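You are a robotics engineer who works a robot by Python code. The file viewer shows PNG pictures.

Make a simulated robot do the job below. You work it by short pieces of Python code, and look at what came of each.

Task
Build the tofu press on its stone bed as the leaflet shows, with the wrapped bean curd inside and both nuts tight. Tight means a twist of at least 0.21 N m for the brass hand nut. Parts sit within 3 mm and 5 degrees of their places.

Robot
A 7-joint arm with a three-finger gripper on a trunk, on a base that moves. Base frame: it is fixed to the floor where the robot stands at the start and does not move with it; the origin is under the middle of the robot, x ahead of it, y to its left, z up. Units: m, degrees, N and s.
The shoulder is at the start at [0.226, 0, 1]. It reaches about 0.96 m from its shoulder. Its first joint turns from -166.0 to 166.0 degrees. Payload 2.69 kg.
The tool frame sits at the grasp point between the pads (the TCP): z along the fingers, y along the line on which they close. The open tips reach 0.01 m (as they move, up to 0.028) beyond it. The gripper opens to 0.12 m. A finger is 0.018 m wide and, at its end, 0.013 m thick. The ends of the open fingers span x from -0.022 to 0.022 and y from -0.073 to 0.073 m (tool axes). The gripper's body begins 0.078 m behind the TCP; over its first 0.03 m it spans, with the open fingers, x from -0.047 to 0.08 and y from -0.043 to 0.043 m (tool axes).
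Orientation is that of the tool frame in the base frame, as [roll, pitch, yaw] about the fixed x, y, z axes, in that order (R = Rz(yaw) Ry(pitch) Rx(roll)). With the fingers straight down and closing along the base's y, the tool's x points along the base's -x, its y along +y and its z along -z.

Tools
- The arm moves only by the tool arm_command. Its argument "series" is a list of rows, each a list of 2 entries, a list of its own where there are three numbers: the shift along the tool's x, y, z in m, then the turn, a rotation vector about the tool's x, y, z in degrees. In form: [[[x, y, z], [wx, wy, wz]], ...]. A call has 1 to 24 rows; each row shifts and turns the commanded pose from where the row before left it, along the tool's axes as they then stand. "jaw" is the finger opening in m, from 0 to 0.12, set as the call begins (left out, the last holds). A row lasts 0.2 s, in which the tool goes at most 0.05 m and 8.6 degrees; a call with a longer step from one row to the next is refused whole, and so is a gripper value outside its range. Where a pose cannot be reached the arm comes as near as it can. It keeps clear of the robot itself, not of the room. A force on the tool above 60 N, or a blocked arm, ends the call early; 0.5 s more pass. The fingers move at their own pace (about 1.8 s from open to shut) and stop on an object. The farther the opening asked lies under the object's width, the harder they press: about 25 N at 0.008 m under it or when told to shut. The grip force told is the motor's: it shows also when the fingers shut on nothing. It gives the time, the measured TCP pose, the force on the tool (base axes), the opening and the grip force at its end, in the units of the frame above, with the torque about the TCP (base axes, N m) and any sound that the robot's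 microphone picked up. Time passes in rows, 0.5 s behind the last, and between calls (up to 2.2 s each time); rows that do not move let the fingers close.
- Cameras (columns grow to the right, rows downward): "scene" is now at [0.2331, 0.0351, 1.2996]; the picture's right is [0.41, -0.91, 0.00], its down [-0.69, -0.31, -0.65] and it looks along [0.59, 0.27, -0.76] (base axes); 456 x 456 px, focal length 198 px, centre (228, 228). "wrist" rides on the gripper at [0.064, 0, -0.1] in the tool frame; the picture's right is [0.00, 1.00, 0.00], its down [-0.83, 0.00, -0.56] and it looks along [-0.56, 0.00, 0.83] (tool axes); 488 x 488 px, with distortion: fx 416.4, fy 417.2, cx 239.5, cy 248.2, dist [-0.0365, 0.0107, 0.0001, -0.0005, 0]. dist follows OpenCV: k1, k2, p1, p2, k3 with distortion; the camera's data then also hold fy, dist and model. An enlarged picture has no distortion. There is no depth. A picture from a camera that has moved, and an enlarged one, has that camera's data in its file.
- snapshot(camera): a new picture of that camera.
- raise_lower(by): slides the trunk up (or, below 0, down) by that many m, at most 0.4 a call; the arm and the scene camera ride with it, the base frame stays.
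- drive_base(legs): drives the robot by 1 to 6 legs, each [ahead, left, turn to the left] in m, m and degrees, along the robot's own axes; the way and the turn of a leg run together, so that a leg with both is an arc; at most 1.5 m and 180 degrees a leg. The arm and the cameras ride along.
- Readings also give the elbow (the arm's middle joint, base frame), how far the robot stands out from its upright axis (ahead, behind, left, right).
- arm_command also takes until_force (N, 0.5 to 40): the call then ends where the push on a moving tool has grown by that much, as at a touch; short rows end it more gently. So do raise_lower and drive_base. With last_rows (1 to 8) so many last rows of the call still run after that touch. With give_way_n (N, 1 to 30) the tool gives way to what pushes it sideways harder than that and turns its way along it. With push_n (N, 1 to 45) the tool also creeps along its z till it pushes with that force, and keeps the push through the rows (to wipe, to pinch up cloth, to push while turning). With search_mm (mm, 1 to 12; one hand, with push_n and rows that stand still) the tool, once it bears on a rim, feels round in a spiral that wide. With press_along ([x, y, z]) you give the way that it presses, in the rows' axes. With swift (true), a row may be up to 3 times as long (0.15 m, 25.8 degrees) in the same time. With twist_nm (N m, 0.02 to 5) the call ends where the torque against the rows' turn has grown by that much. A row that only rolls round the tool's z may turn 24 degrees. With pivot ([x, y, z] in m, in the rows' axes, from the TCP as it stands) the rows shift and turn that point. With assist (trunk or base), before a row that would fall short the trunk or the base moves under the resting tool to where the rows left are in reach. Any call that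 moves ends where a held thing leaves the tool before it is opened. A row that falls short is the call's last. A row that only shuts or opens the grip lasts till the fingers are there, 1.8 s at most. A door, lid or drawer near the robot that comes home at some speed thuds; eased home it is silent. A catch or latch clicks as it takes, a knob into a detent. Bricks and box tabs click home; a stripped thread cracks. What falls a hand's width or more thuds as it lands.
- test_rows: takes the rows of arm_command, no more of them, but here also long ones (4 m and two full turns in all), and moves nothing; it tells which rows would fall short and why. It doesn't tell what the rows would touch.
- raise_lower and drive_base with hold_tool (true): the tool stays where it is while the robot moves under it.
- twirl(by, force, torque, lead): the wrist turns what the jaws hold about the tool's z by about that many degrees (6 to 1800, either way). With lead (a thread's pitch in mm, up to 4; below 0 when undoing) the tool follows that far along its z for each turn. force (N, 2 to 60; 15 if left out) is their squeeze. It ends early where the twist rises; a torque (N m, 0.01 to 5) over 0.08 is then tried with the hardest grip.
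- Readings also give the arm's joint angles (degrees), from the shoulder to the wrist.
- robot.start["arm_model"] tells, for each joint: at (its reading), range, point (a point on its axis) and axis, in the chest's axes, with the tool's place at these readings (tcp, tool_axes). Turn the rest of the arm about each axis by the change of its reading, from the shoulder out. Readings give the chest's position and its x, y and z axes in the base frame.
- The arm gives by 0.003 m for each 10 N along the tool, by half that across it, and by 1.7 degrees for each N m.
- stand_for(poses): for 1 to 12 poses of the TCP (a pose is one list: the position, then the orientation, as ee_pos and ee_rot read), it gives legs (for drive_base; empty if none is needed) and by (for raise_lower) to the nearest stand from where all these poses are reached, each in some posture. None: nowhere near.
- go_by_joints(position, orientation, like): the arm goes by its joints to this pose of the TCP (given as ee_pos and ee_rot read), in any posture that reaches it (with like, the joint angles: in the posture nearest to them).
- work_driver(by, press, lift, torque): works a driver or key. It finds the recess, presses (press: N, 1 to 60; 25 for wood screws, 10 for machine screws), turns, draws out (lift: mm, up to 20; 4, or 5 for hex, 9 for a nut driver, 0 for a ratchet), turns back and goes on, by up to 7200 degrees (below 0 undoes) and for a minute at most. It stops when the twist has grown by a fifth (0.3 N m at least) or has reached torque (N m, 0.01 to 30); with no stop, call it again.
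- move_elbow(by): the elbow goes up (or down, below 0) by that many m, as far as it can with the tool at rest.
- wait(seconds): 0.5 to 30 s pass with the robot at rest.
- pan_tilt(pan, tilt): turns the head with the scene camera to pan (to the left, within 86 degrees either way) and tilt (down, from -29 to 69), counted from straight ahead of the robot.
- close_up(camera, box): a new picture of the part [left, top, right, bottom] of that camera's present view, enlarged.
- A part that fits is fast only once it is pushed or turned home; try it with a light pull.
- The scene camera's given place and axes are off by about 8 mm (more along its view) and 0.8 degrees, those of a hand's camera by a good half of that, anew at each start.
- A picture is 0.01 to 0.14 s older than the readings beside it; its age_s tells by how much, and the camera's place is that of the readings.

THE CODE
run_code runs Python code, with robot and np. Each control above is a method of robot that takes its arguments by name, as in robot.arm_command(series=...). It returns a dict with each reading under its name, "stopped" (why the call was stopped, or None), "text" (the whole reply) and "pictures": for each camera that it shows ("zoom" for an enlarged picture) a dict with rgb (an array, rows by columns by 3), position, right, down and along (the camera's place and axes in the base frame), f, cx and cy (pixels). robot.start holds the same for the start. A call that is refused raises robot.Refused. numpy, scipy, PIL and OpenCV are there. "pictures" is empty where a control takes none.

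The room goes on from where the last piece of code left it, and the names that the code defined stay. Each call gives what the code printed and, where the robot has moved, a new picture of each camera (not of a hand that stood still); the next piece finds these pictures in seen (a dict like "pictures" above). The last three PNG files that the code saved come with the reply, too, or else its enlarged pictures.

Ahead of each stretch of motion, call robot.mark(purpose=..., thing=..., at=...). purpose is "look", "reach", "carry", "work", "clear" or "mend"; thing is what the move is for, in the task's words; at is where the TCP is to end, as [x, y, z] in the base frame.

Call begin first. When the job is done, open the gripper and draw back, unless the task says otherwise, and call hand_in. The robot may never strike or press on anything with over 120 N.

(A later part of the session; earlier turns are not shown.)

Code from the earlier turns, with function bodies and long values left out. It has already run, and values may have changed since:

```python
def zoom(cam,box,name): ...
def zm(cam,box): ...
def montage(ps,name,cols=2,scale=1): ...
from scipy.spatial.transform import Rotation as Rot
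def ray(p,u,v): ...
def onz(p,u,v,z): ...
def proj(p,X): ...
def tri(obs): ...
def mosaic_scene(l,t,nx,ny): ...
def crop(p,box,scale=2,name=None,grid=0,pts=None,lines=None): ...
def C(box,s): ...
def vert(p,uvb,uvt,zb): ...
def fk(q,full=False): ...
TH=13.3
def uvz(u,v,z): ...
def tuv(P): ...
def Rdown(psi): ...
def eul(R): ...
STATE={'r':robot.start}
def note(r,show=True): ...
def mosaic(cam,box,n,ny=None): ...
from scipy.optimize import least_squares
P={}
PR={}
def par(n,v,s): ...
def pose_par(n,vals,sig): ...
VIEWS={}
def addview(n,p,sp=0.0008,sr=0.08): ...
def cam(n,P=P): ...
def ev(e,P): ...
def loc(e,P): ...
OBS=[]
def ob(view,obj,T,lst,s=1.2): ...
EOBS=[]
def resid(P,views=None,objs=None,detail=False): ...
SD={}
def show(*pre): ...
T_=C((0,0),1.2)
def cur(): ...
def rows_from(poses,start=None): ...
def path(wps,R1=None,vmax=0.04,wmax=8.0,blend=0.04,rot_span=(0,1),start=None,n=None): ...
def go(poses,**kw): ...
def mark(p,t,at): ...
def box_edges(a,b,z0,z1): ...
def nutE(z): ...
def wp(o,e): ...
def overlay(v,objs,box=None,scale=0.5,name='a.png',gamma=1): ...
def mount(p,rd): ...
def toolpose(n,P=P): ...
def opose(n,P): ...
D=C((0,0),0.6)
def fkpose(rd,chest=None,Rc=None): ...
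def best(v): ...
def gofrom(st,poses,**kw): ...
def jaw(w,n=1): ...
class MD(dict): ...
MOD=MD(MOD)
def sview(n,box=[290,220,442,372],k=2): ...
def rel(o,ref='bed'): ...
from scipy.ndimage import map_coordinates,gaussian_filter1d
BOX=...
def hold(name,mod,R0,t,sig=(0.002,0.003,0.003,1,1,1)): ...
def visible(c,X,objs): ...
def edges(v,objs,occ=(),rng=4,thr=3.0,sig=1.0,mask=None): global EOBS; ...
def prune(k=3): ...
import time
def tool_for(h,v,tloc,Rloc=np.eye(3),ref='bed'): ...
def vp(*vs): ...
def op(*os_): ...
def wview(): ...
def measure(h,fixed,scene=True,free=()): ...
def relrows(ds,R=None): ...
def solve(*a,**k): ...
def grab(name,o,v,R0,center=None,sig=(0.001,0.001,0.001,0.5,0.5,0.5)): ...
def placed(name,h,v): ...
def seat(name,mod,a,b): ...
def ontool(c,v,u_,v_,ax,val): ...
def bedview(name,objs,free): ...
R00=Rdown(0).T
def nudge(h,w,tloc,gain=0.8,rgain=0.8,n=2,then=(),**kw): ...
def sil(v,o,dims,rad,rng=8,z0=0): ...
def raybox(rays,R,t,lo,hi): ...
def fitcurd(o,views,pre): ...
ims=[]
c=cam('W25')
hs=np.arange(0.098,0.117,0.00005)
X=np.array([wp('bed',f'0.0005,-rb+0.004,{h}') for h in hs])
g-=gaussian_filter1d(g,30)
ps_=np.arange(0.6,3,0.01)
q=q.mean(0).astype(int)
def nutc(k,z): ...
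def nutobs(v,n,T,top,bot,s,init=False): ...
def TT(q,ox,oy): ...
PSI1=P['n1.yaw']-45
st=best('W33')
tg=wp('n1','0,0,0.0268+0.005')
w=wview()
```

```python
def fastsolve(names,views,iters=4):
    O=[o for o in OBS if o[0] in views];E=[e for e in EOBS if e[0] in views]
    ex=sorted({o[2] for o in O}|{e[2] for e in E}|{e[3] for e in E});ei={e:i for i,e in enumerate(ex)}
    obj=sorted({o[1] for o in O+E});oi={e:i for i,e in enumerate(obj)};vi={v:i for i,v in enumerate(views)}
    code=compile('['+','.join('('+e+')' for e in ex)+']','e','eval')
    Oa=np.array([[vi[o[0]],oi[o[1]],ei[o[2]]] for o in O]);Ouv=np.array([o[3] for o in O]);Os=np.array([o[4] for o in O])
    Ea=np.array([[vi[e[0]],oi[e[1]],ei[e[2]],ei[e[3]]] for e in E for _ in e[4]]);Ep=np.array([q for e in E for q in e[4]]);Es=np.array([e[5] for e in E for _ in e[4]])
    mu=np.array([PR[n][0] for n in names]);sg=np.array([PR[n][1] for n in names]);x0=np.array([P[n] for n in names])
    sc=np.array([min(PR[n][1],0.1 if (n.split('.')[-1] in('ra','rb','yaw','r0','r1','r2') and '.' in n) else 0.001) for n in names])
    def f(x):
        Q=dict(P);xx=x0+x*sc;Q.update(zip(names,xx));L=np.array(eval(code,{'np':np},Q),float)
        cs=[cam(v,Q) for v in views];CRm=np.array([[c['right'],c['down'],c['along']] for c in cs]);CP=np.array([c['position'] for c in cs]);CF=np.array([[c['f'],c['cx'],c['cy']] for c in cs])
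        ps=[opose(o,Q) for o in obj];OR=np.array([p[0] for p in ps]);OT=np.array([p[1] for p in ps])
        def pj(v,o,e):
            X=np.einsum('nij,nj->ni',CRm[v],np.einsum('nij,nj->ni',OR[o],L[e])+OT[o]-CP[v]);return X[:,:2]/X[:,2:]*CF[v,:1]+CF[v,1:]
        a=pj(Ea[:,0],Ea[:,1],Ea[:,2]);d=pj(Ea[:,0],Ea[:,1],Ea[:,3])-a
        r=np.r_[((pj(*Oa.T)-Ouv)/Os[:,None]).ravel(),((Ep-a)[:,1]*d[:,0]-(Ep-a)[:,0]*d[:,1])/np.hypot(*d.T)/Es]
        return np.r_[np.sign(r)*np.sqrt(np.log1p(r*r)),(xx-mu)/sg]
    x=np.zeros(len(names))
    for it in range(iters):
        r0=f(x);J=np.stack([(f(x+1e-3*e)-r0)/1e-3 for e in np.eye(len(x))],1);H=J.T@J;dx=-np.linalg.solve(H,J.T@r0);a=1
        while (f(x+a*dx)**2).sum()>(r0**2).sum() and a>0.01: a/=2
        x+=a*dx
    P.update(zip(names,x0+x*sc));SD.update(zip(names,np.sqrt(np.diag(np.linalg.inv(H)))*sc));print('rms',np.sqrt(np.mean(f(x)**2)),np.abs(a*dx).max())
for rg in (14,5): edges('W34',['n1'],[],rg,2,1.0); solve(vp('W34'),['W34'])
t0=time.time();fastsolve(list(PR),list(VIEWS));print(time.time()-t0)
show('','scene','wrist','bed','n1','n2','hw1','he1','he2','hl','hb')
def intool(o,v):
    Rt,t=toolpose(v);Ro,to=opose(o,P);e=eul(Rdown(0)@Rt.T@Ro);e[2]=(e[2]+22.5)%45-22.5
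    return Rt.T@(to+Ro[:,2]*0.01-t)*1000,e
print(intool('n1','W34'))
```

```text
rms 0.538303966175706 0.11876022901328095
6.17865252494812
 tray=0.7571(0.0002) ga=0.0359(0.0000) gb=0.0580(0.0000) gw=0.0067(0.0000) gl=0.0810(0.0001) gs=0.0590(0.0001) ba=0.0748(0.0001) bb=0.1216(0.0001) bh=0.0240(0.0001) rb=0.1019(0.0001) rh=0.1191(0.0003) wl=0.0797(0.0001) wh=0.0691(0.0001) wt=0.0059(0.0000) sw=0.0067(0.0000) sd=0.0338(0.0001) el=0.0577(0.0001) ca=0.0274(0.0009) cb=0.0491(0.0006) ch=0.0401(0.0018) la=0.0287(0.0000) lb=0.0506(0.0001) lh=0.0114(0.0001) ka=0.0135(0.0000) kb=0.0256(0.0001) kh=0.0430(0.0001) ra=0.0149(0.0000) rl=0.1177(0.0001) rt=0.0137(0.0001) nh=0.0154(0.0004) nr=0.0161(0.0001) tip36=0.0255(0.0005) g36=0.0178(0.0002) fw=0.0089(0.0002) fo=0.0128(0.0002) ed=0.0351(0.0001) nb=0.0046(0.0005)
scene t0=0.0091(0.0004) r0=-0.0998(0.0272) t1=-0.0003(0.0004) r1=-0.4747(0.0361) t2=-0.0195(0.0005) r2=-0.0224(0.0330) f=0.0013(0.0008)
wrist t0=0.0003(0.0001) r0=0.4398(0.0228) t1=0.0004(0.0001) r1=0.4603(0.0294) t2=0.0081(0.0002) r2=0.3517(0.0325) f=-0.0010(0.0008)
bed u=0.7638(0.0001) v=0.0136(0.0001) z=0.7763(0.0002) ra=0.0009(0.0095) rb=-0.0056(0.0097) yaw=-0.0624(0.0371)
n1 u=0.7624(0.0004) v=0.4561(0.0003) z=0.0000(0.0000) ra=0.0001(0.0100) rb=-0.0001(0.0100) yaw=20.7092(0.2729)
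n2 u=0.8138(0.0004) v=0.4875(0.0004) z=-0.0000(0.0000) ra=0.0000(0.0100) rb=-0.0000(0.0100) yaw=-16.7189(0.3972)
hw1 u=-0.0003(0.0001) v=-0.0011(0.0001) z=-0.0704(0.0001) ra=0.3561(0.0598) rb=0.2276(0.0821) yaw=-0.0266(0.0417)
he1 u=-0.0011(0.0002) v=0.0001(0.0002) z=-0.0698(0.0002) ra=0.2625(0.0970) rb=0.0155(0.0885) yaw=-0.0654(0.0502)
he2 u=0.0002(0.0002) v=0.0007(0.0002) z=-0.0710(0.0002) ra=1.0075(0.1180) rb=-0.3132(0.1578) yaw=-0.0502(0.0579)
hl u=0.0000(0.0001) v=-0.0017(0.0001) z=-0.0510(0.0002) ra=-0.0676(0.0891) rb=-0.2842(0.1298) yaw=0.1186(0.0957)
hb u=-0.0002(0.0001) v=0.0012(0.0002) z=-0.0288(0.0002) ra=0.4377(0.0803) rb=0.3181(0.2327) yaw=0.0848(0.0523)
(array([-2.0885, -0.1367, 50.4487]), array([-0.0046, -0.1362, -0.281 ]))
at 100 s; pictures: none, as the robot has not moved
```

```python
def nutlook(o,free=True):
    w=wview()
    for rg in (20,8,5): n=edges(w,[o],[],rg,2,1.0); solve(vp(w),[w])
    print(w,n,intool(o,w));return w
st=best('W34'); PSI1=P['n1.yaw']-45; tg=wp('n1','0,0,0.031'); tg[:2]=st[0][:2]+0.8*(tg-st[0])[:2]
r=gofrom(st,path([tg],Rdown(TH+PSI1),start=st,vmax=0.015),jaw=0.04)
w=nutlook('n1');overlay(w,['n1'],(500,400,1400,1200),0.6);
```

```text
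t 100.5 uvz [0.7634 0.4574 0.789 ] rot [-180.0, -0.1, 169.3] F [0.1, 0.3, -0.5] T [-0.01, -0.01, 0.01] gap 0.0404 0.1 stop None
  q [23.8, 102.2, -93.2, 119.3, -80.7, 81.4, -61.4] elbow [0.7132, 0.2714, 1.0741] chest [0.2634, 0.2757, 0.9995] [0.1403, 0.2453, 13.4]
W35 8 (array([ 1.2649, -0.5068, 21.8022]), array([ 0.0747, -0.1901, -0.2201]))
at 101 s; pictures: scene, wrist, a.png
```

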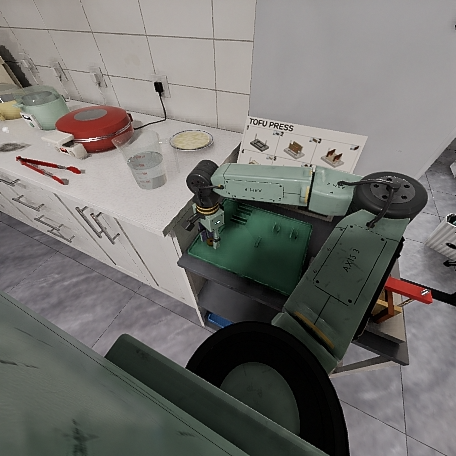

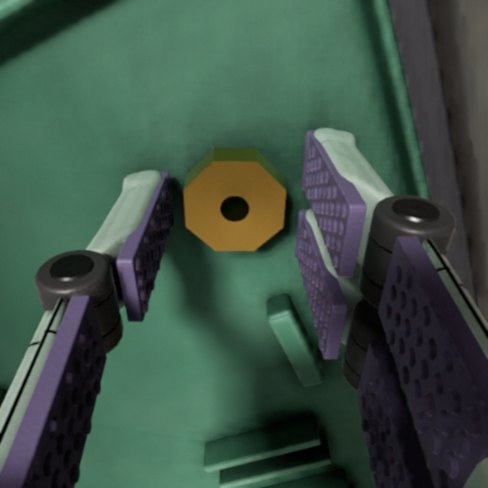

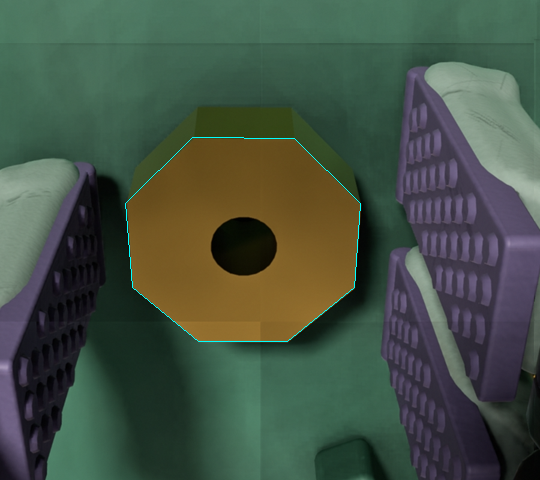

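```python
r=note(robot.arm_command(series=[[[0.0008,-0.0003,0.001],[0,0,0]]]))
w=nutlook('n1')
if abs(intool('n1',w)[0][0])<0.6:
    grab('hn1','n1',w,R00); r=jaw(0.0); w=wview()
    for rg in (14,5): edges(w,['hn1@'+w],[],rg,2,1.0); solve(op('hn1'),[w])
    print(intool('hn1@'+w,w))
overlay(w,[],(500,400,1400,1200),0.6);
```

```text
t 101.0 uvz [0.7624 0.4574 0.7866] rot [-180.0, 0.0, 169.3] F [-0.3, 0.4, 0.2] T [0.01, -0.04, 0.01] gap 0.0404 0.0 stop None
  q [23.7, 102.1, -93.3, 119.6, -80.9, 81.2, -61.1] elbow [0.7132, 0.2714, 1.0741] chest [0.2633, 0.2757, 0.9995] [0.1403, 0.2452, 13.4]
W36 8 (array([-0.454 , -0.1795, 21.3584]), array([-0.0033, -0.0751, -0.2617]))
t 101.8 uvz [0.7625 0.4575 0.7865] rot [-180.0, 0.0, 169.3] F [0.4, 1.0, -1.3] T [-0.01, -0.01, 0.01] gap 0.0296 24.6 stop None
  q [23.7, 102.1, -93.3, 119.6, -80.9, 81.2, -61.1] elbow [0.7132, 0.2714, 1.0741] chest [0.2633, 0.2757, 0.9995] [0.1403, 0.2453, 13.4]
(array([-0.2289, -0.099 , 21.0338]), array([-0.0567, -0.0225, -0.1121]))
at 102 s; pictures: scene, wrist, a.png
```

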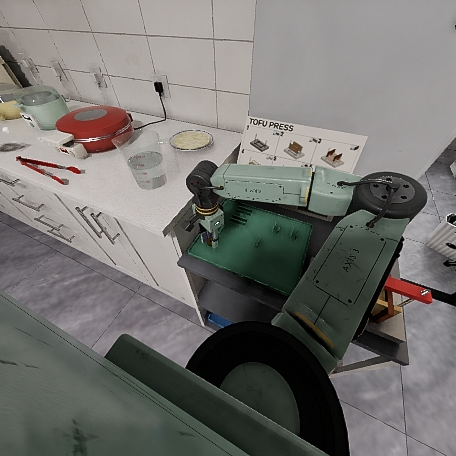

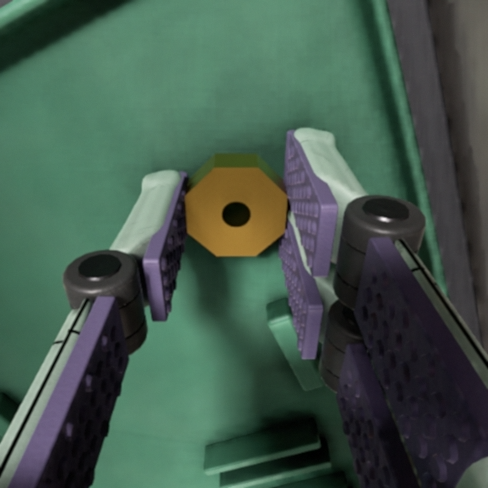

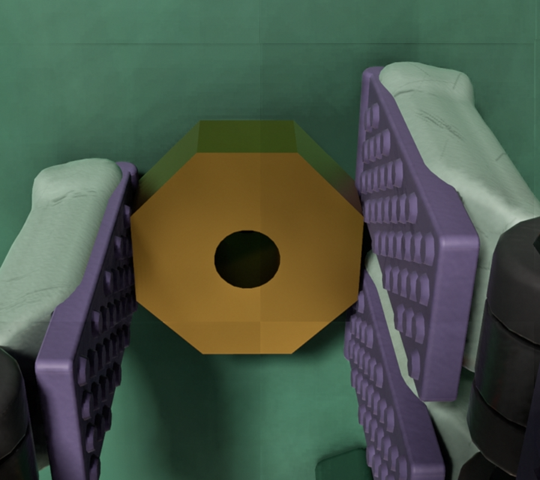

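```python
def nut_tool(h,v,tloc,psi):
    Rt,t=toolpose(v);Ro,to=opose(h+'@'+v,P);R=Rdown(TH+psi);return wp('bed',','.join(map(str,tloc)))-R@Rt.T@(to-t),R
st=best('W36'); p,R=nut_tool('hn1',w,[0,P['rb'],P['rh']+0.006],20)
mark('carry','first brass hand nut',p-[0,0,0.007])
r=gofrom(st,path([uvz(0.7624,0.452,0.85),uvz(0.763,0.28,0.965),p+[0,0,0.033],p],R,start=st,blend=0.04,rot_span=(0.3,0.85)))
FIX=['bed','pw1','pw2','pe1','pe2','pl','pb']
w=measure('hn1',FIX,free=['pb']);print(rel('pb'),intool('hn1@'+w,w))
overlay('S'+w[1:],['hn1@'+w],(30,80,330,380),2.5,'a.png',0.7);overlay(w,['hn1@'+w,'pb','pe2','bed'],scale=0.5,name='b.png');
```

```text
t 105.1 uvz [0.7618 0.1156 0.9305] rot [179.9, 0.0, -146.9] F [-0.9, 0.5, -0.5] T [0.02, 0.0, -0.01] gap 0.0296 25.1 stop None
  q [80.8, 102.1, -67.7, 125.8, -66.9, 100.3, -150.3] elbow [0.5275, -0.0105, 1.0896] chest [0.2633, 0.2757, 0.9998] [0.1403, 0.2453, 13.4]
W38 [34, 56] (array([ -1.3952, 101.2646, 123.1885]), array([-0.0055, -0.0534, 64.9918])) [0.7622 0.1148 0.9306]
(array([ 0.1882, -0.1718, 89.0651]), array([-0.169 ,  0.0198,  0.0633])) (array([-0.3102, -0.0884, 21.0698]), array([-0.0454, -0.0272, -0.0757]))
at 105 s; pictures: scene, wrist, a.png, b.png
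```

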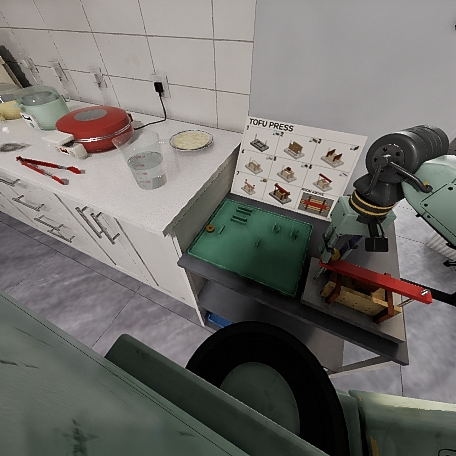

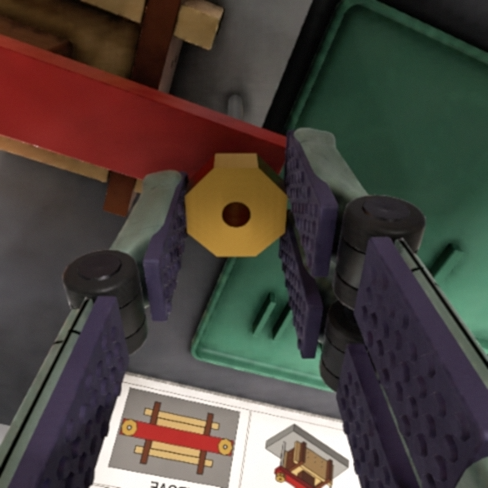

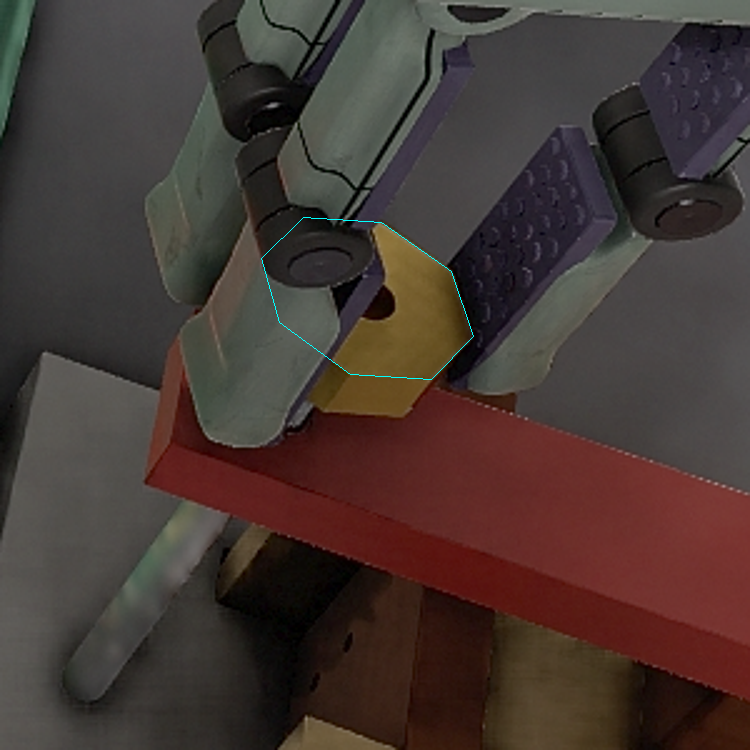

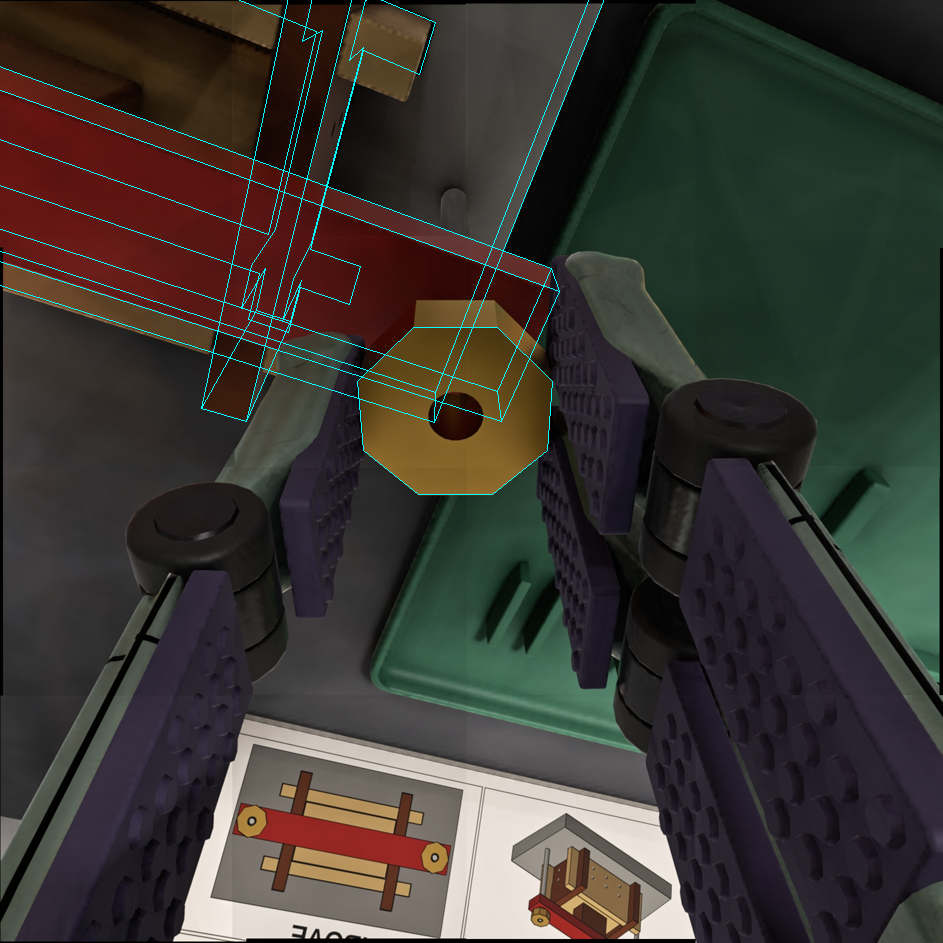

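```python
r=note(robot.arm_command(series=relrows([(0.8,0.35,-1.5),(0,0,-1.7)]),until_force=3))
w=measure('hn1',FIX)
overlay('S'+w[1:],[],(30,80,330,380),1.5,'a.png',0.7);
```

```text
t 105.8 uvz [0.7622 0.1163 0.9286] rot [179.9, 0.0, -146.9] F [0.5, 0.9, -1.1] T [-0.02, 0.0, -0.01] gap 0.0296 24.6 stop None
  q [80.7, 101.9, -68.0, 125.8, -67.1, 100.2, -150.3] elbow [0.5265, -0.0121, 1.09] chest [0.2633, 0.2757, 0.9998] [0.1403, 0.2453, 13.4]
W39 [32, 56] (array([ -0.9234, 101.5102, 121.0908]), array([-0.0565,  0.0474, 64.9291])) [0.7627 0.1151 0.9284]
at 106 s; pictures: scene, wrist, a.png
```

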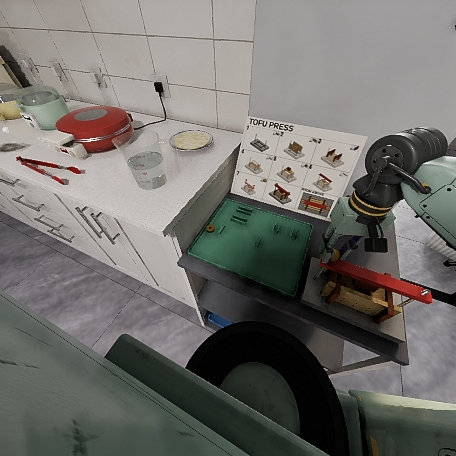

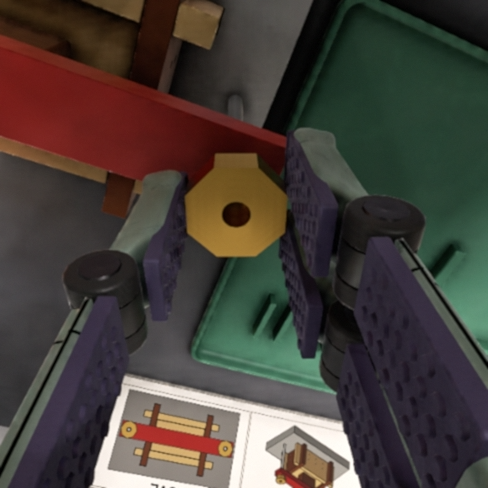

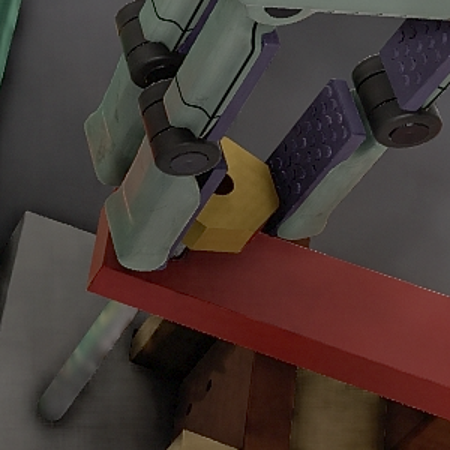

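```python
r=note(robot.arm_command(series=relrows([(0.7,0.3,-0.5)]+[(0,0,-1.0)]*9),until_force=3))
w=measure('hn1',FIX);print(intool('hn1@'+w,w))
overlay('S'+w[1:],[],(30,80,330,380),1.5,'a.png',0.7);
```

```text
t 108.2 uvz [0.7636 0.1166 0.9208] rot [179.9, 0.0, -146.9] F [0.1, -0.3, 0.0] T [0.01, 0.01, 0.01] gap 0.0296 24.5 stop None
  q [80.5, 101.3, -69.1, 126.3, -68.3, 99.6, -150.1] elbow [0.5273, -0.0086, 1.0806] chest [0.2633, 0.2757, 0.9998] [0.1403, 0.2453, 13.4]
W40 [30, 57] (array([  0.6251, 102.0047, 112.2371]), array([-0.0692,  0.14  , 64.931 ])) [0.7643 0.1157 0.9195]
(array([-0.2387, -0.097 , 20.9512]), array([-0.0205,  0.0129, -0.0433]))
at 108 s; pictures: scene, wrist, a.png
```

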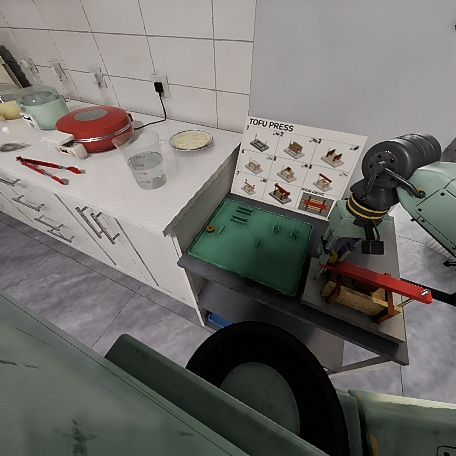

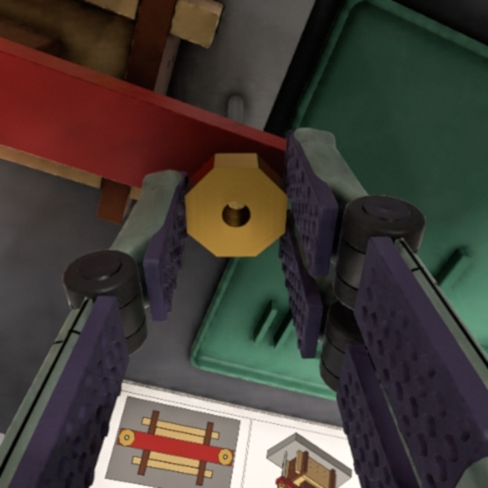

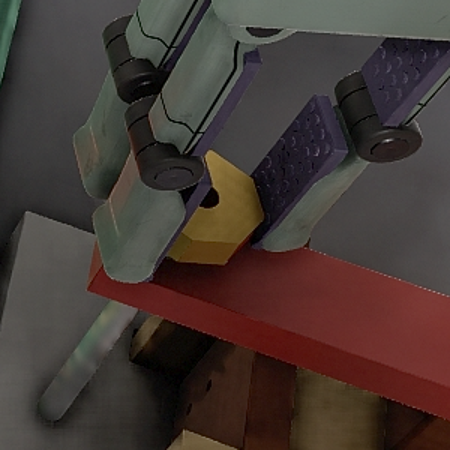

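```python
r=note(robot.arm_command(series=relrows([(-0.3,0,-0.8)]+[(0,0,-1.0)]*10),until_force=3))
w=measure('hn1',FIX);print(intool('hn1@'+w,w))
overlay(w,[],(600,500,1250,1100),0.8,gamma=0.7);
```

```text
t 109.8 uvz [0.7642 0.1162 0.9152] rot [179.9, -0.1, -146.9] F [0.0, -0.5, 0.5] T [0.0, 0.03, -0.02] gap 0.0296 24.9 stop stopped in row 5: the force on the tool changed by as much as was asked; the commanded pose now lies on the row's line, as far along as the tool got
  q [80.6, 101.0, -69.5, 126.6, -68.7, 99.4, -150.0] elbow [0.5262, -0.0079, 1.0801] chest [0.2633, 0.2757, 0.9998] [0.1403, 0.2453, 13.4]
W41 [32, 58] (array([ -0.0181, 101.9322, 108.5894]), array([ 0.0122,  0.1054, 64.9885])) [0.7637 0.1156 0.9159]
(array([-0.2345, -0.1069, 21.0197]), array([ 0.0091,  0.0177, -0.0224]))
at 110 s; pictures: scene, wrist, a.png
```

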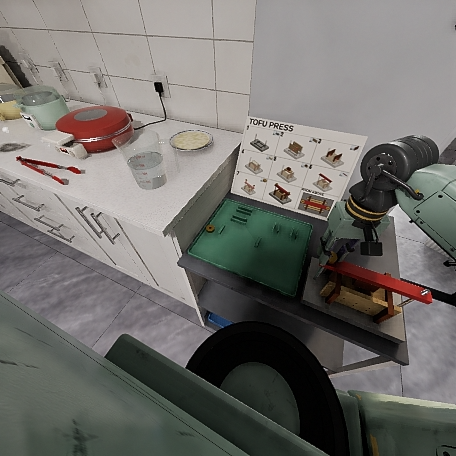

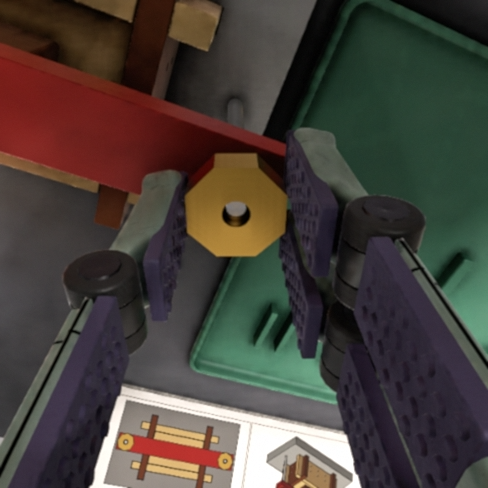

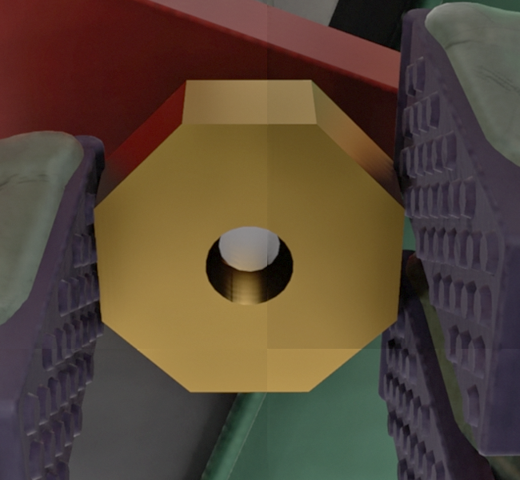

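```python
mark('work','first brass hand nut',wp('bed','0,rb,0.1028+0.031'))
r=note(robot.arm_command(series=[[[0,0,0.00125*22.5/360],[0,0,22.5]]]*10,push_n=4,twist_nm=0.15))
w=measure('hn1',FIX);print(intool('hn1@'+w,w))
overlay(w,['hn1@'+w,'pb'],None,0.4,gamma=0.7);
```

```text
t 112.4 uvz [0.762  0.1164 0.9145] rot [180.0, -0.1, -11.7] F [-2.1, -3.0, 3.9] T [-0.05, -0.04, 0.01] gap 0.0296 24.9 stop None
  q [84.9, 113.8, -75.3, 126.8, -62.5, 86.8, 69.4] elbow [0.4967, 0.0018, 1.1539] chest [0.2649, 0.2767, 1.001] [0.1403, 0.2452, 13.4]
W42 [29, 63] (array([  0.1024, 101.9465, 107.8288]), array([   0.0096,    0.0756, -160.051 ])) [0.7642 0.1153 0.9153]
(array([-0.3114, -0.0869, 21.1235]), array([-0.0232, -0.0222, -0.04  ]))
at 112 s; pictures: scene, wrist, a.png
```

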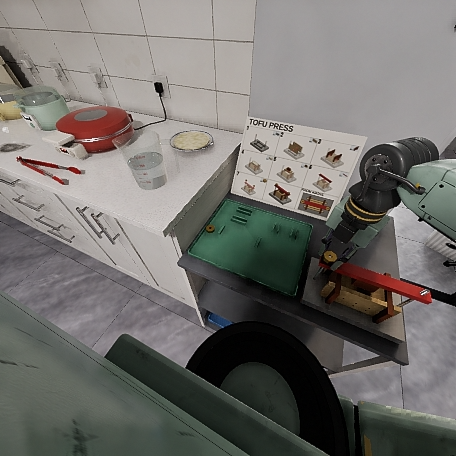

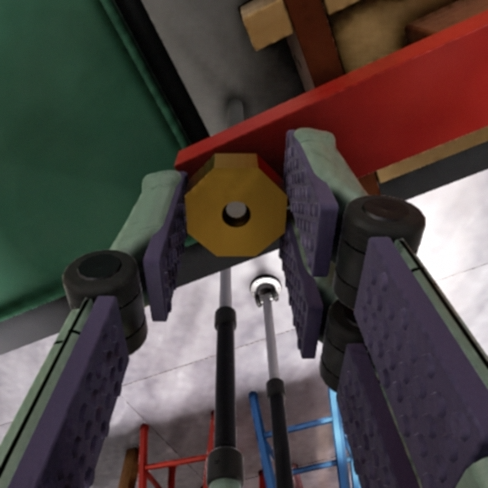

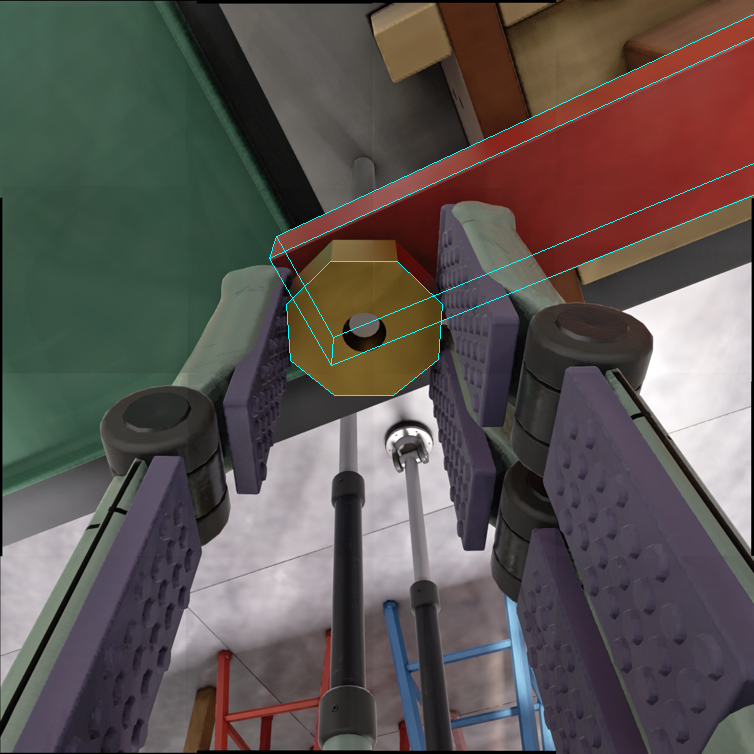

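```python
Rt=cur()[1]; d=Rt.T@np.array([-0.0003,-0.0004,0.0005])
r=note(robot.arm_command(series=[[[float(x) for x in d],[0,0,10]]]))
r=note(robot.twirl(by=1260,force=15,lead=1.25));print(r['text'])
def nutfix(name,b,z):
    pose_par(name,list(tuv(wp('bed',f'0,{b},{z}')))+[0,0,0],[0.0003,0.0003,0.003,0.2,0.2,30]);MOD[name]=MOD['n1'];BOX[name]=[]
w=measure(None,FIX,free=['pb']);print(rel('pb'))
overlay(w,['pb'],None,0.5,gamma=0.7);overlay('S'+w[1:],[],(30,80,330,380),2,'b.png',0.7);
```

```text
t 113.1 uvz [0.762  0.1164 0.9144] rot [180.0, -0.2, -21.9] F [-0.1, -0.6, 1.0] T [-0.01, -0.04, 0.04] gap 0.0296 25.4 stop None
  q [83.9, 110.2, -73.8, 126.9, -64.4, 90.1, 81.2] elbow [0.505, -0.0014, 1.1359] chest [0.2651, 0.2769, 1.0011] [0.1403, 0.2453, 13.4]
t 171.4 uvz [0.7645 0.117  0.9114] rot [179.2, -0.4, 157.7] F [0.4, 0.2, 0.1] T [-0.03, 0.01, -0.01] gap 0.0451 0.1 stop None
  q [74.8, 85.2, -63.0, 127.4, -76.5, 113.5, -89.9] elbow [0.5615, -0.0003, 0.9929] chest [0.2648, 0.2771, 1.0053] [0.1403, 0.2453, 13.4]
clock: 171.4
ee_pos: [0.7171, 0.2897, 0.9114]
ee_rot: [179.2, -0.4, 157.7]
force: [0.4, 0.2, 0.1]
mean force: [-0.7, -0.56, 0.0]
wrist_torque: [-0.03, 0.01, -0.01]
finger_gap: 0.0451
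grip_force: 0.1
joint angles: [74.8, 85.2, -63.0, 127.4, -76.5, 113.5, -89.9]
elbow: [0.5615, -0.0003, 0.9929]
trunk travel left (down, up): [-0.583, 0.03]
robot x, y, heading: [0.1403, 0.2453, 13.4]
stands out: [0.619, 0.306, 0.306, 0.413]
chest position: [0.2648, 0.2771, 1.0053]
chest axes: [[0.9728, 0.2315, 0.0], [-0.2315, 0.9728, 0.0], [0.0, 0.0, 1.0]]
head pan, tilt: [24.5, 49.3]
fingers rolled: 1260.0
strokes: 9
W43 [35, 53]  [0.7639 0.116  0.9118]
(array([ 0.4084, -0.3014, 89.1077]), array([-0.3686,  0.0406,  0.2482]))
at 171 s; pictures: scene, wrist, a.png, b.png
```

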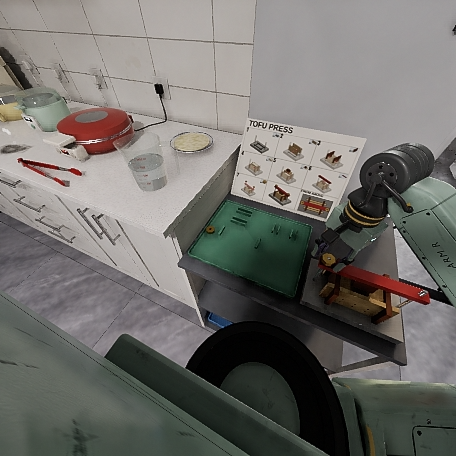

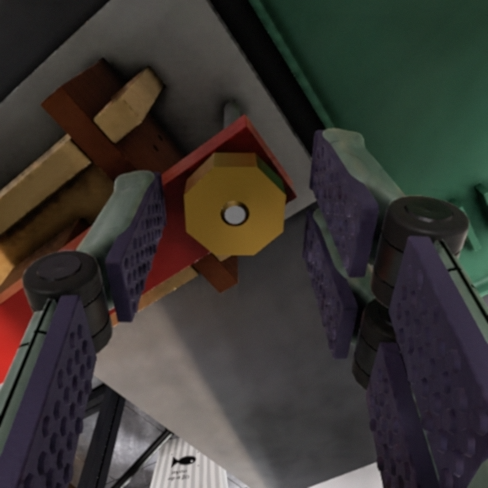

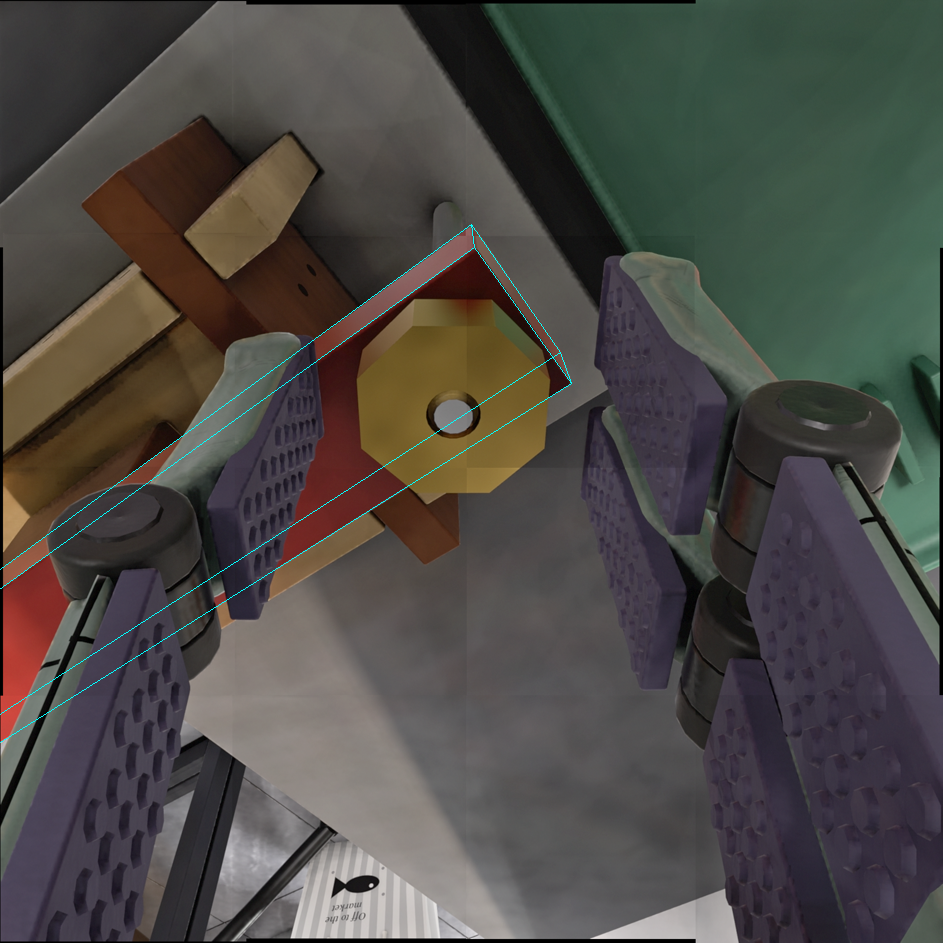

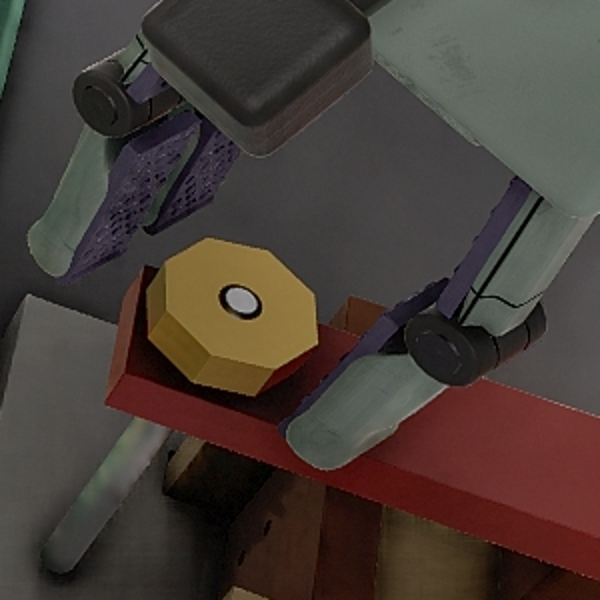

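```python
def nutmeas(name,b,z,w):
    nutfix(name,b,z); y=(eul(toolpose(w)[1])[2]-TH+22.5)%45-22.5; par(name+'.yaw',y,10); s='S'+w[1:]
    for rg in (16,8,5):
        n=edges(w,[name],[],rg,2,1.0),edges(s,[name],[],max(3,rg//3),2,0.6); solve(op(name)+vp(w,s),[w,s])
    print(name,n,rel(name),intool(name,w))
nutmeas('nL','rb',0.1034,'W43')
def barfit(s):
    old={k:(P[k],PR[k]) for k in op('pb')}
    for k in ('pb.u','pb.v','pb.z'): PR[k]=(P[k],0.0004)
    solve(op('pb')+vp(s),[s]);print(s,rel('pb'))
    for k,(a,b) in old.items(): P[k]=a;PR[k]=b
for s in ('S38','S41','S42','S43'): barfit(s)
ims=[]
for s in ('S41','S43'):
    q=proj(cam(s),wp('bed','0,-rb,0.105'))[0].astype(int);ims.append(overlay(s,[],(q[0]-70,q[1]-60,q[0]+70,q[1]+80),3.5,None,0.8))
montage(ims,'a.png')
```

```text
Traceback (most recent call last):
  File "code65", line 6, in <module>
    nutmeas('nL','rb',0.1034,'W43')
    ~~~~~~~^^^^^^^^^^^^^^^^^^^^^^^^
  File "code65", line 2, in nutmeas
    nutfix(name,b,z); y=(eul(toolpose(w)[1])[2]-TH+22.5)%45-22.5; par(name+'.yaw',y,10); s='S'+w[1:]
                         ~~~^^^^^^^^^^^^^^^^
  File "code8", line 17, in eul
    def eul(R): return Rot.from_matrix(R).as_euler('xyz',degrees=True)
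                       ~~~~~~~~~~~~~~~^^^
ValueError: Expected `matrix` to have shape (3, 3) or (N, 3, 3), got (3,)
at 171 s; pictures: none, as the robot has not moved
```

```python
def nutmeas(name,b,z,w):
    nutfix(name,b,z); y=(eul(toolpose(w)[0])[2]-TH+22.5)%45-22.5; par(name+'.yaw',y,10); s='S'+w[1:]
    for rg in (16,8,5):
        n=edges(w,[name],[],rg,2,1.0),edges(s,[name],[],max(3,rg//3),2,0.6); solve(op(name)+vp(w,s),[w,s])
    print(name,n,rel(name),intool(name,w))
nutmeas('nL','rb',0.1034,'W43')
def barfit(s):
    old={k:(P[k],PR[k]) for k in op('pb')}
    for k in ('pb.u','pb.v','pb.z'): PR[k]=(P[k],0.0004)
    solve(op('pb')+vp(s),[s]);print(s,rel('pb'))
    for k,(a,b) in old.items(): P[k]=a;PR[k]=b
for s in ('S38','S41','S42','S43'): barfit(s)
ims=[]
for s in ('S41','S43'):
    q=proj(cam(s),wp('bed','0,-rb,0.105'))[0].astype(int);ims.append(overlay(s,[],(q[0]-70,q[1]-60,q[0]+70,q[1]+80),3.5,None,0.8))
montage(ims,'a.png')
```

```text
nL (8, 8) (array([  0.1679, 101.9259, 103.3961]), array([0.0066, 0.013 , 8.9679])) (array([-0.5517, -0.532 , 22.0821]), array([-0.7358,  0.3002, -0.5386]))
S38 (array([ 0.2973, -0.3066, 88.9872]), array([-0.0355,  0.575 ,  0.1125]))
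S41 (array([ 0.3194, -0.3051, 89.0048]), array([-0.0457,  0.5982,  0.0866]))
S42 (array([ 0.3092, -0.3096, 89.0006]), array([-0.0421,  0.5611,  0.0882]))
S43 (array([ 0.4608, -0.2781, 89.0859]), array([-0.4194,  0.4205,  0.1634]))
at 171 s; pictures: a.png
```

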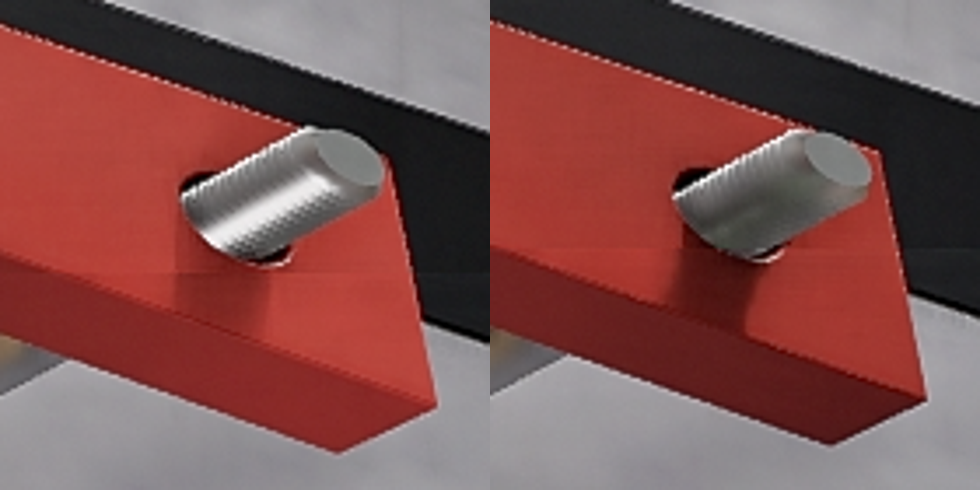

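```python
c0_,c1_=cam('M0'),cam('M1')
for n,a,b in [('counter top',(57,548),(77,657)),('counter bottom',(86,596),(92,701)),('side top',(137,550),(153,637)),('table FL',(227,786),(179,881)),('tray FL',(290,712),(260,803))]:
    X,e=tri([(c0_,*T_(*a)),(c1_,*T_(*b))]);print(n,tuv(X),e[0])
for q in [(608,617),(650,597),(686,789),(723,777)]: print('rail',tuv(onz(cam('W34'),*D(*q),0.767)))
for q in [(812,20),(828,20),(905,420),(920,420)]: print('rim',tuv(onz(cam('W34'),*D(*q),0.765)))
GB=[((-0.032,-0.043,-0.128),(0.032,0.043,-0.078)),((-0.047,-0.025,-0.125),(-0.03,0.025,-0.085)),((0.052,-0.017,-0.128),(0.09,0.017,-0.093))]
def tbox(v):
    Rt,t=toolpose(v);L=[]
    for lo,hi in GB:
        cs=np.array([[x,y,z] for x in(lo[0],hi[0]) for y in(lo[1],hi[1]) for z in(lo[2],hi[2])])
        L+=[(Rt@cs[i]+t,Rt@cs[j]+t) for i in range(8) for j in range(i) if bin(i^j).count('1')==1]
    return L
ims=[]
for s in ('S13','S42','S22','S43'):
    c=cam(s);c['rgb']=(255*(c['rgb']/255.)**0.7).astype(np.uint8)
    ims.append(crop(c,(200,0,900,550) if s in('S13','S22') else (50,0,750,550),0.9,lines=tbox('W'+s[1:])))
montage(ims,'a.png')
```

```text
counter top [0.6496 0.53   0.9121] 0.00017059517367517282
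counter bottom [0.6506 0.5329 0.8829] 6.564664562911528e-05
side top [0.6871 0.5307 0.8827] 0.00023618963438654594
table FL [0.6528 0.5266 0.7505] 4.344798757860831e-05
tray FL [0.6951 0.506  0.7696] 0.000515457106624982
rail [0.8056 0.4495 0.767 ]
rail [0.8046 0.4583 0.767 ]
rail [0.8543 0.4478 0.767 ]
rail [0.8542 0.4561 0.767 ]
rim [0.7275 0.5105 0.765 ]
rim [0.7284 0.5124 0.765 ]
rim [0.7898 0.5094 0.765 ]
rim [0.7908 0.5116 0.765 ]
at 171 s; pictures: a.png
```

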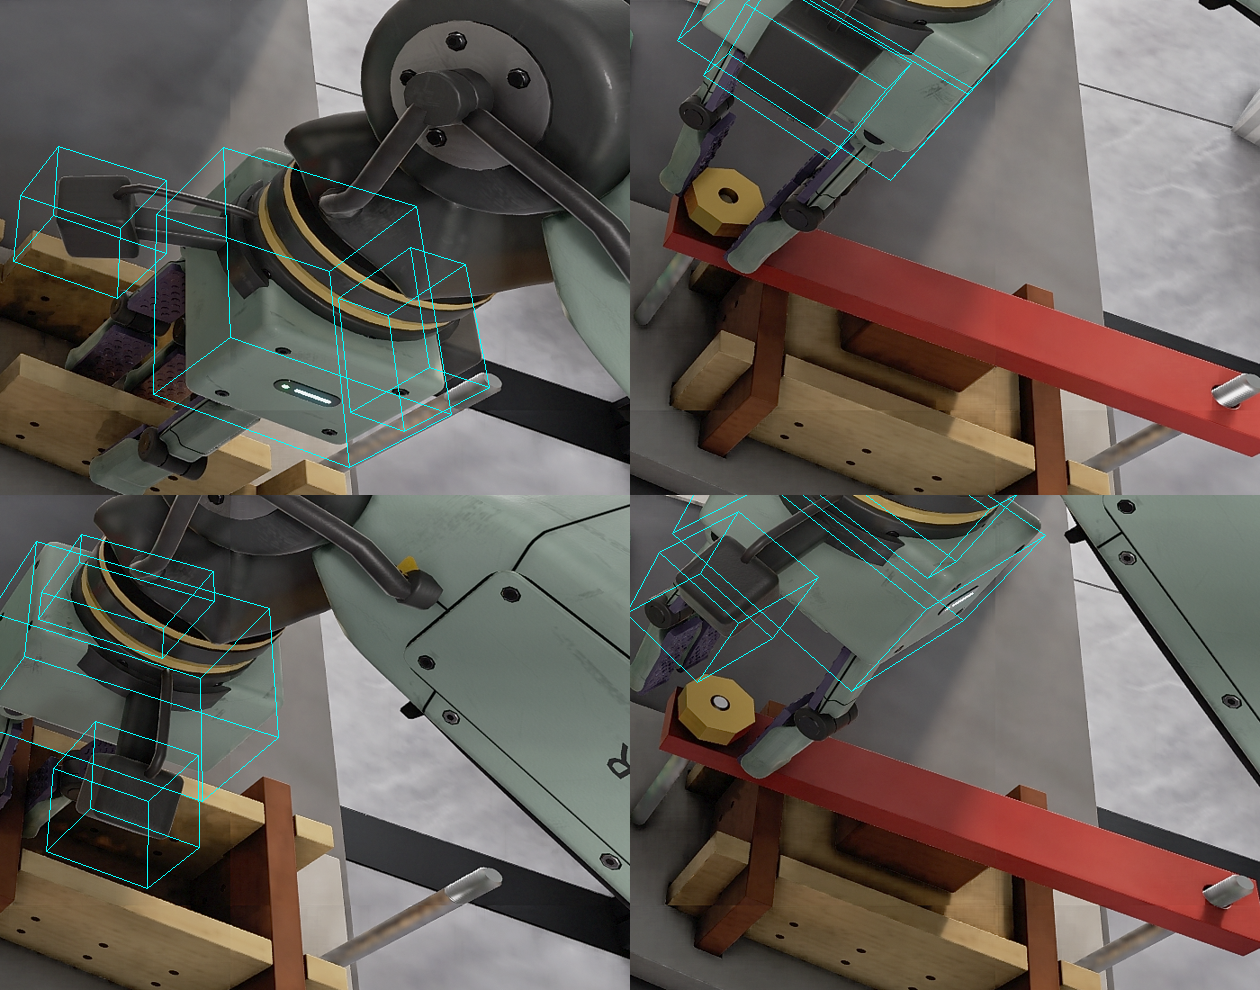

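```python
GB=[((-0.029,-0.043,-0.128),(0.025,0.043,-0.078)),((-0.047,-0.022,-0.125),(-0.03,0.022,-0.083)),((0.052,-0.016,-0.128),(0.082,0.016,-0.093)),((-0.024,-0.04,-0.035),(0.024,0.04,-0.018)),((-0.022,-0.034,-0.02),(0.022,0.034,0.027)),((-0.04,-0.04,-0.17),(0.04,0.04,-0.128))]
GP=np.array([[x,y,z] for lo,hi in GB for x in(lo[0],hi[0]) for y in(lo[1],hi[1]) for z in np.linspace(lo[2],hi[2],4)])
def clear_counter(p,R):
    X=tuv(GP@R.T+p);return np.hypot(np.maximum(0.53-X[:,1],0),np.maximum(X[:,2]-0.913,0)).min()
def ik(p,R,ez,q0):
    rd=STATE['r'];Rc=np.array(rd['chest axes']).T;c=np.array(rd['chest position'])
    def f(q):
        T,pts=fk(q,True);return np.r_[Rc@T[:3,3]+c-p,0.3*Rot.from_matrix(R.T@Rc@T[:3,:3]).as_rotvec(),pts[3][2]+c[2]-ez]
    return least_squares(f,q0).x
TAU=15;PSI2=P['n2.yaw']+90
R2=Rdown(TH+PSI2)@Rot.from_euler('y',-TAU,degrees=True).as_matrix()
tip=wp('n2','0,0,0.009');g2=tip-R2[:,2]*0.0268
print(clear_counter(g2,R2))
st=best('W43')
ps=path([uvz(0.764,0.116,0.96),uvz(0.785,0.43,0.93),g2-R2[:,2]*0.03],R2,start=st,blend=0.04,rot_span=(0.12,0.9))
q=np.array(STATE['r']['joint angles'])
for p,R in ps:
    q=ik(p,R,1.0,q);print(tuv(p),round(clear_counter(p,R),3),q.round(0),ik(p,R,1.07,q)[5:].round(0))
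print(robot.test_rows(series=rows_from(ps+[(g2,R2)],st))['text'])
```

```text
0.012294093981898957
[0.7639 0.116  0.9215] 0.369 [ 75.  87. -62. 127. -75. 114. -90.] [101. -94.]
[0.764  0.1165 0.9408] 0.37 [ 73.  86. -58. 125. -73. 117. -89.] [104. -93.]
[0.7655 0.1383 0.9563] 0.351 [ 68.  86. -55. 125. -72. 119. -91.] [106. -96.]
[0.7674 0.1672 0.9551] 0.323 [ 65.  86. -55. 126. -72. 118. -94.] [105. -99.]
[0.7693 0.196  0.9524] 0.295 [ 61.  86. -55. 127. -73. 116. -97.] [ 103. -102.]
[0.7713 0.2248 0.9496] 0.268 [  57.   86.  -56.  128.  -74.  115. -101.] [ 102. -105.]
[0.7732 0.2536 0.9469] 0.24 [  53.   86.  -57.  128.  -75.  113. -105.] [ 100. -109.]
[0.7751 0.2823 0.9441] 0.208 [  49.   86.  -57.  128.  -76.  112. -109.] [  99. -113.]
[0.7771 0.3111 0.9414] 0.177 [  45.   86.  -58.  128.  -78.  110. -114.] [  98. -117.]
[0.779  0.3399 0.9386] 0.147 [  41.   86.  -59.  127.  -79.  109. -119.] [  96. -122.]
[0.7809 0.3687 0.9359] 0.117 [  37.   86.  -60.  126.  -81.  108. -124.] [  95. -127.]
[0.7829 0.3975 0.9328] 0.088 [  34.   86.  -61.  124.  -83.  106. -130.] [  93. -133.]
[0.7864 0.4238 0.9218] 0.063 [  31.   87.  -64.  123.  -85.  103. -137.] [  90. -139.]
[0.7918 0.4416 0.8999] 0.046 [  30.   87.  -68.  122.  -87.   98. -145.] [  86. -147.]
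[0.7977 0.4524 0.8737] 0.037 [  31.   88.  -73.  121.  -88.   93. -154.] [  81. -155.]
[0.8036 0.4629 0.8473] 0.03 [  31.   88.  -78.  120.  -90.   87. -162.] [  75. -163.]
[0.8076 0.4699 0.8297] 0.023 [  30.   88.  -81.  119.  -91.   84. -164.] [  72. -165.]
[0.8095 0.4734 0.8209] 0.02 [  30.   88.  -82.  119.  -92.   83. -164.] [  71. -165.]
every row is in reach
at 171 s; pictures: scene, wrist
```

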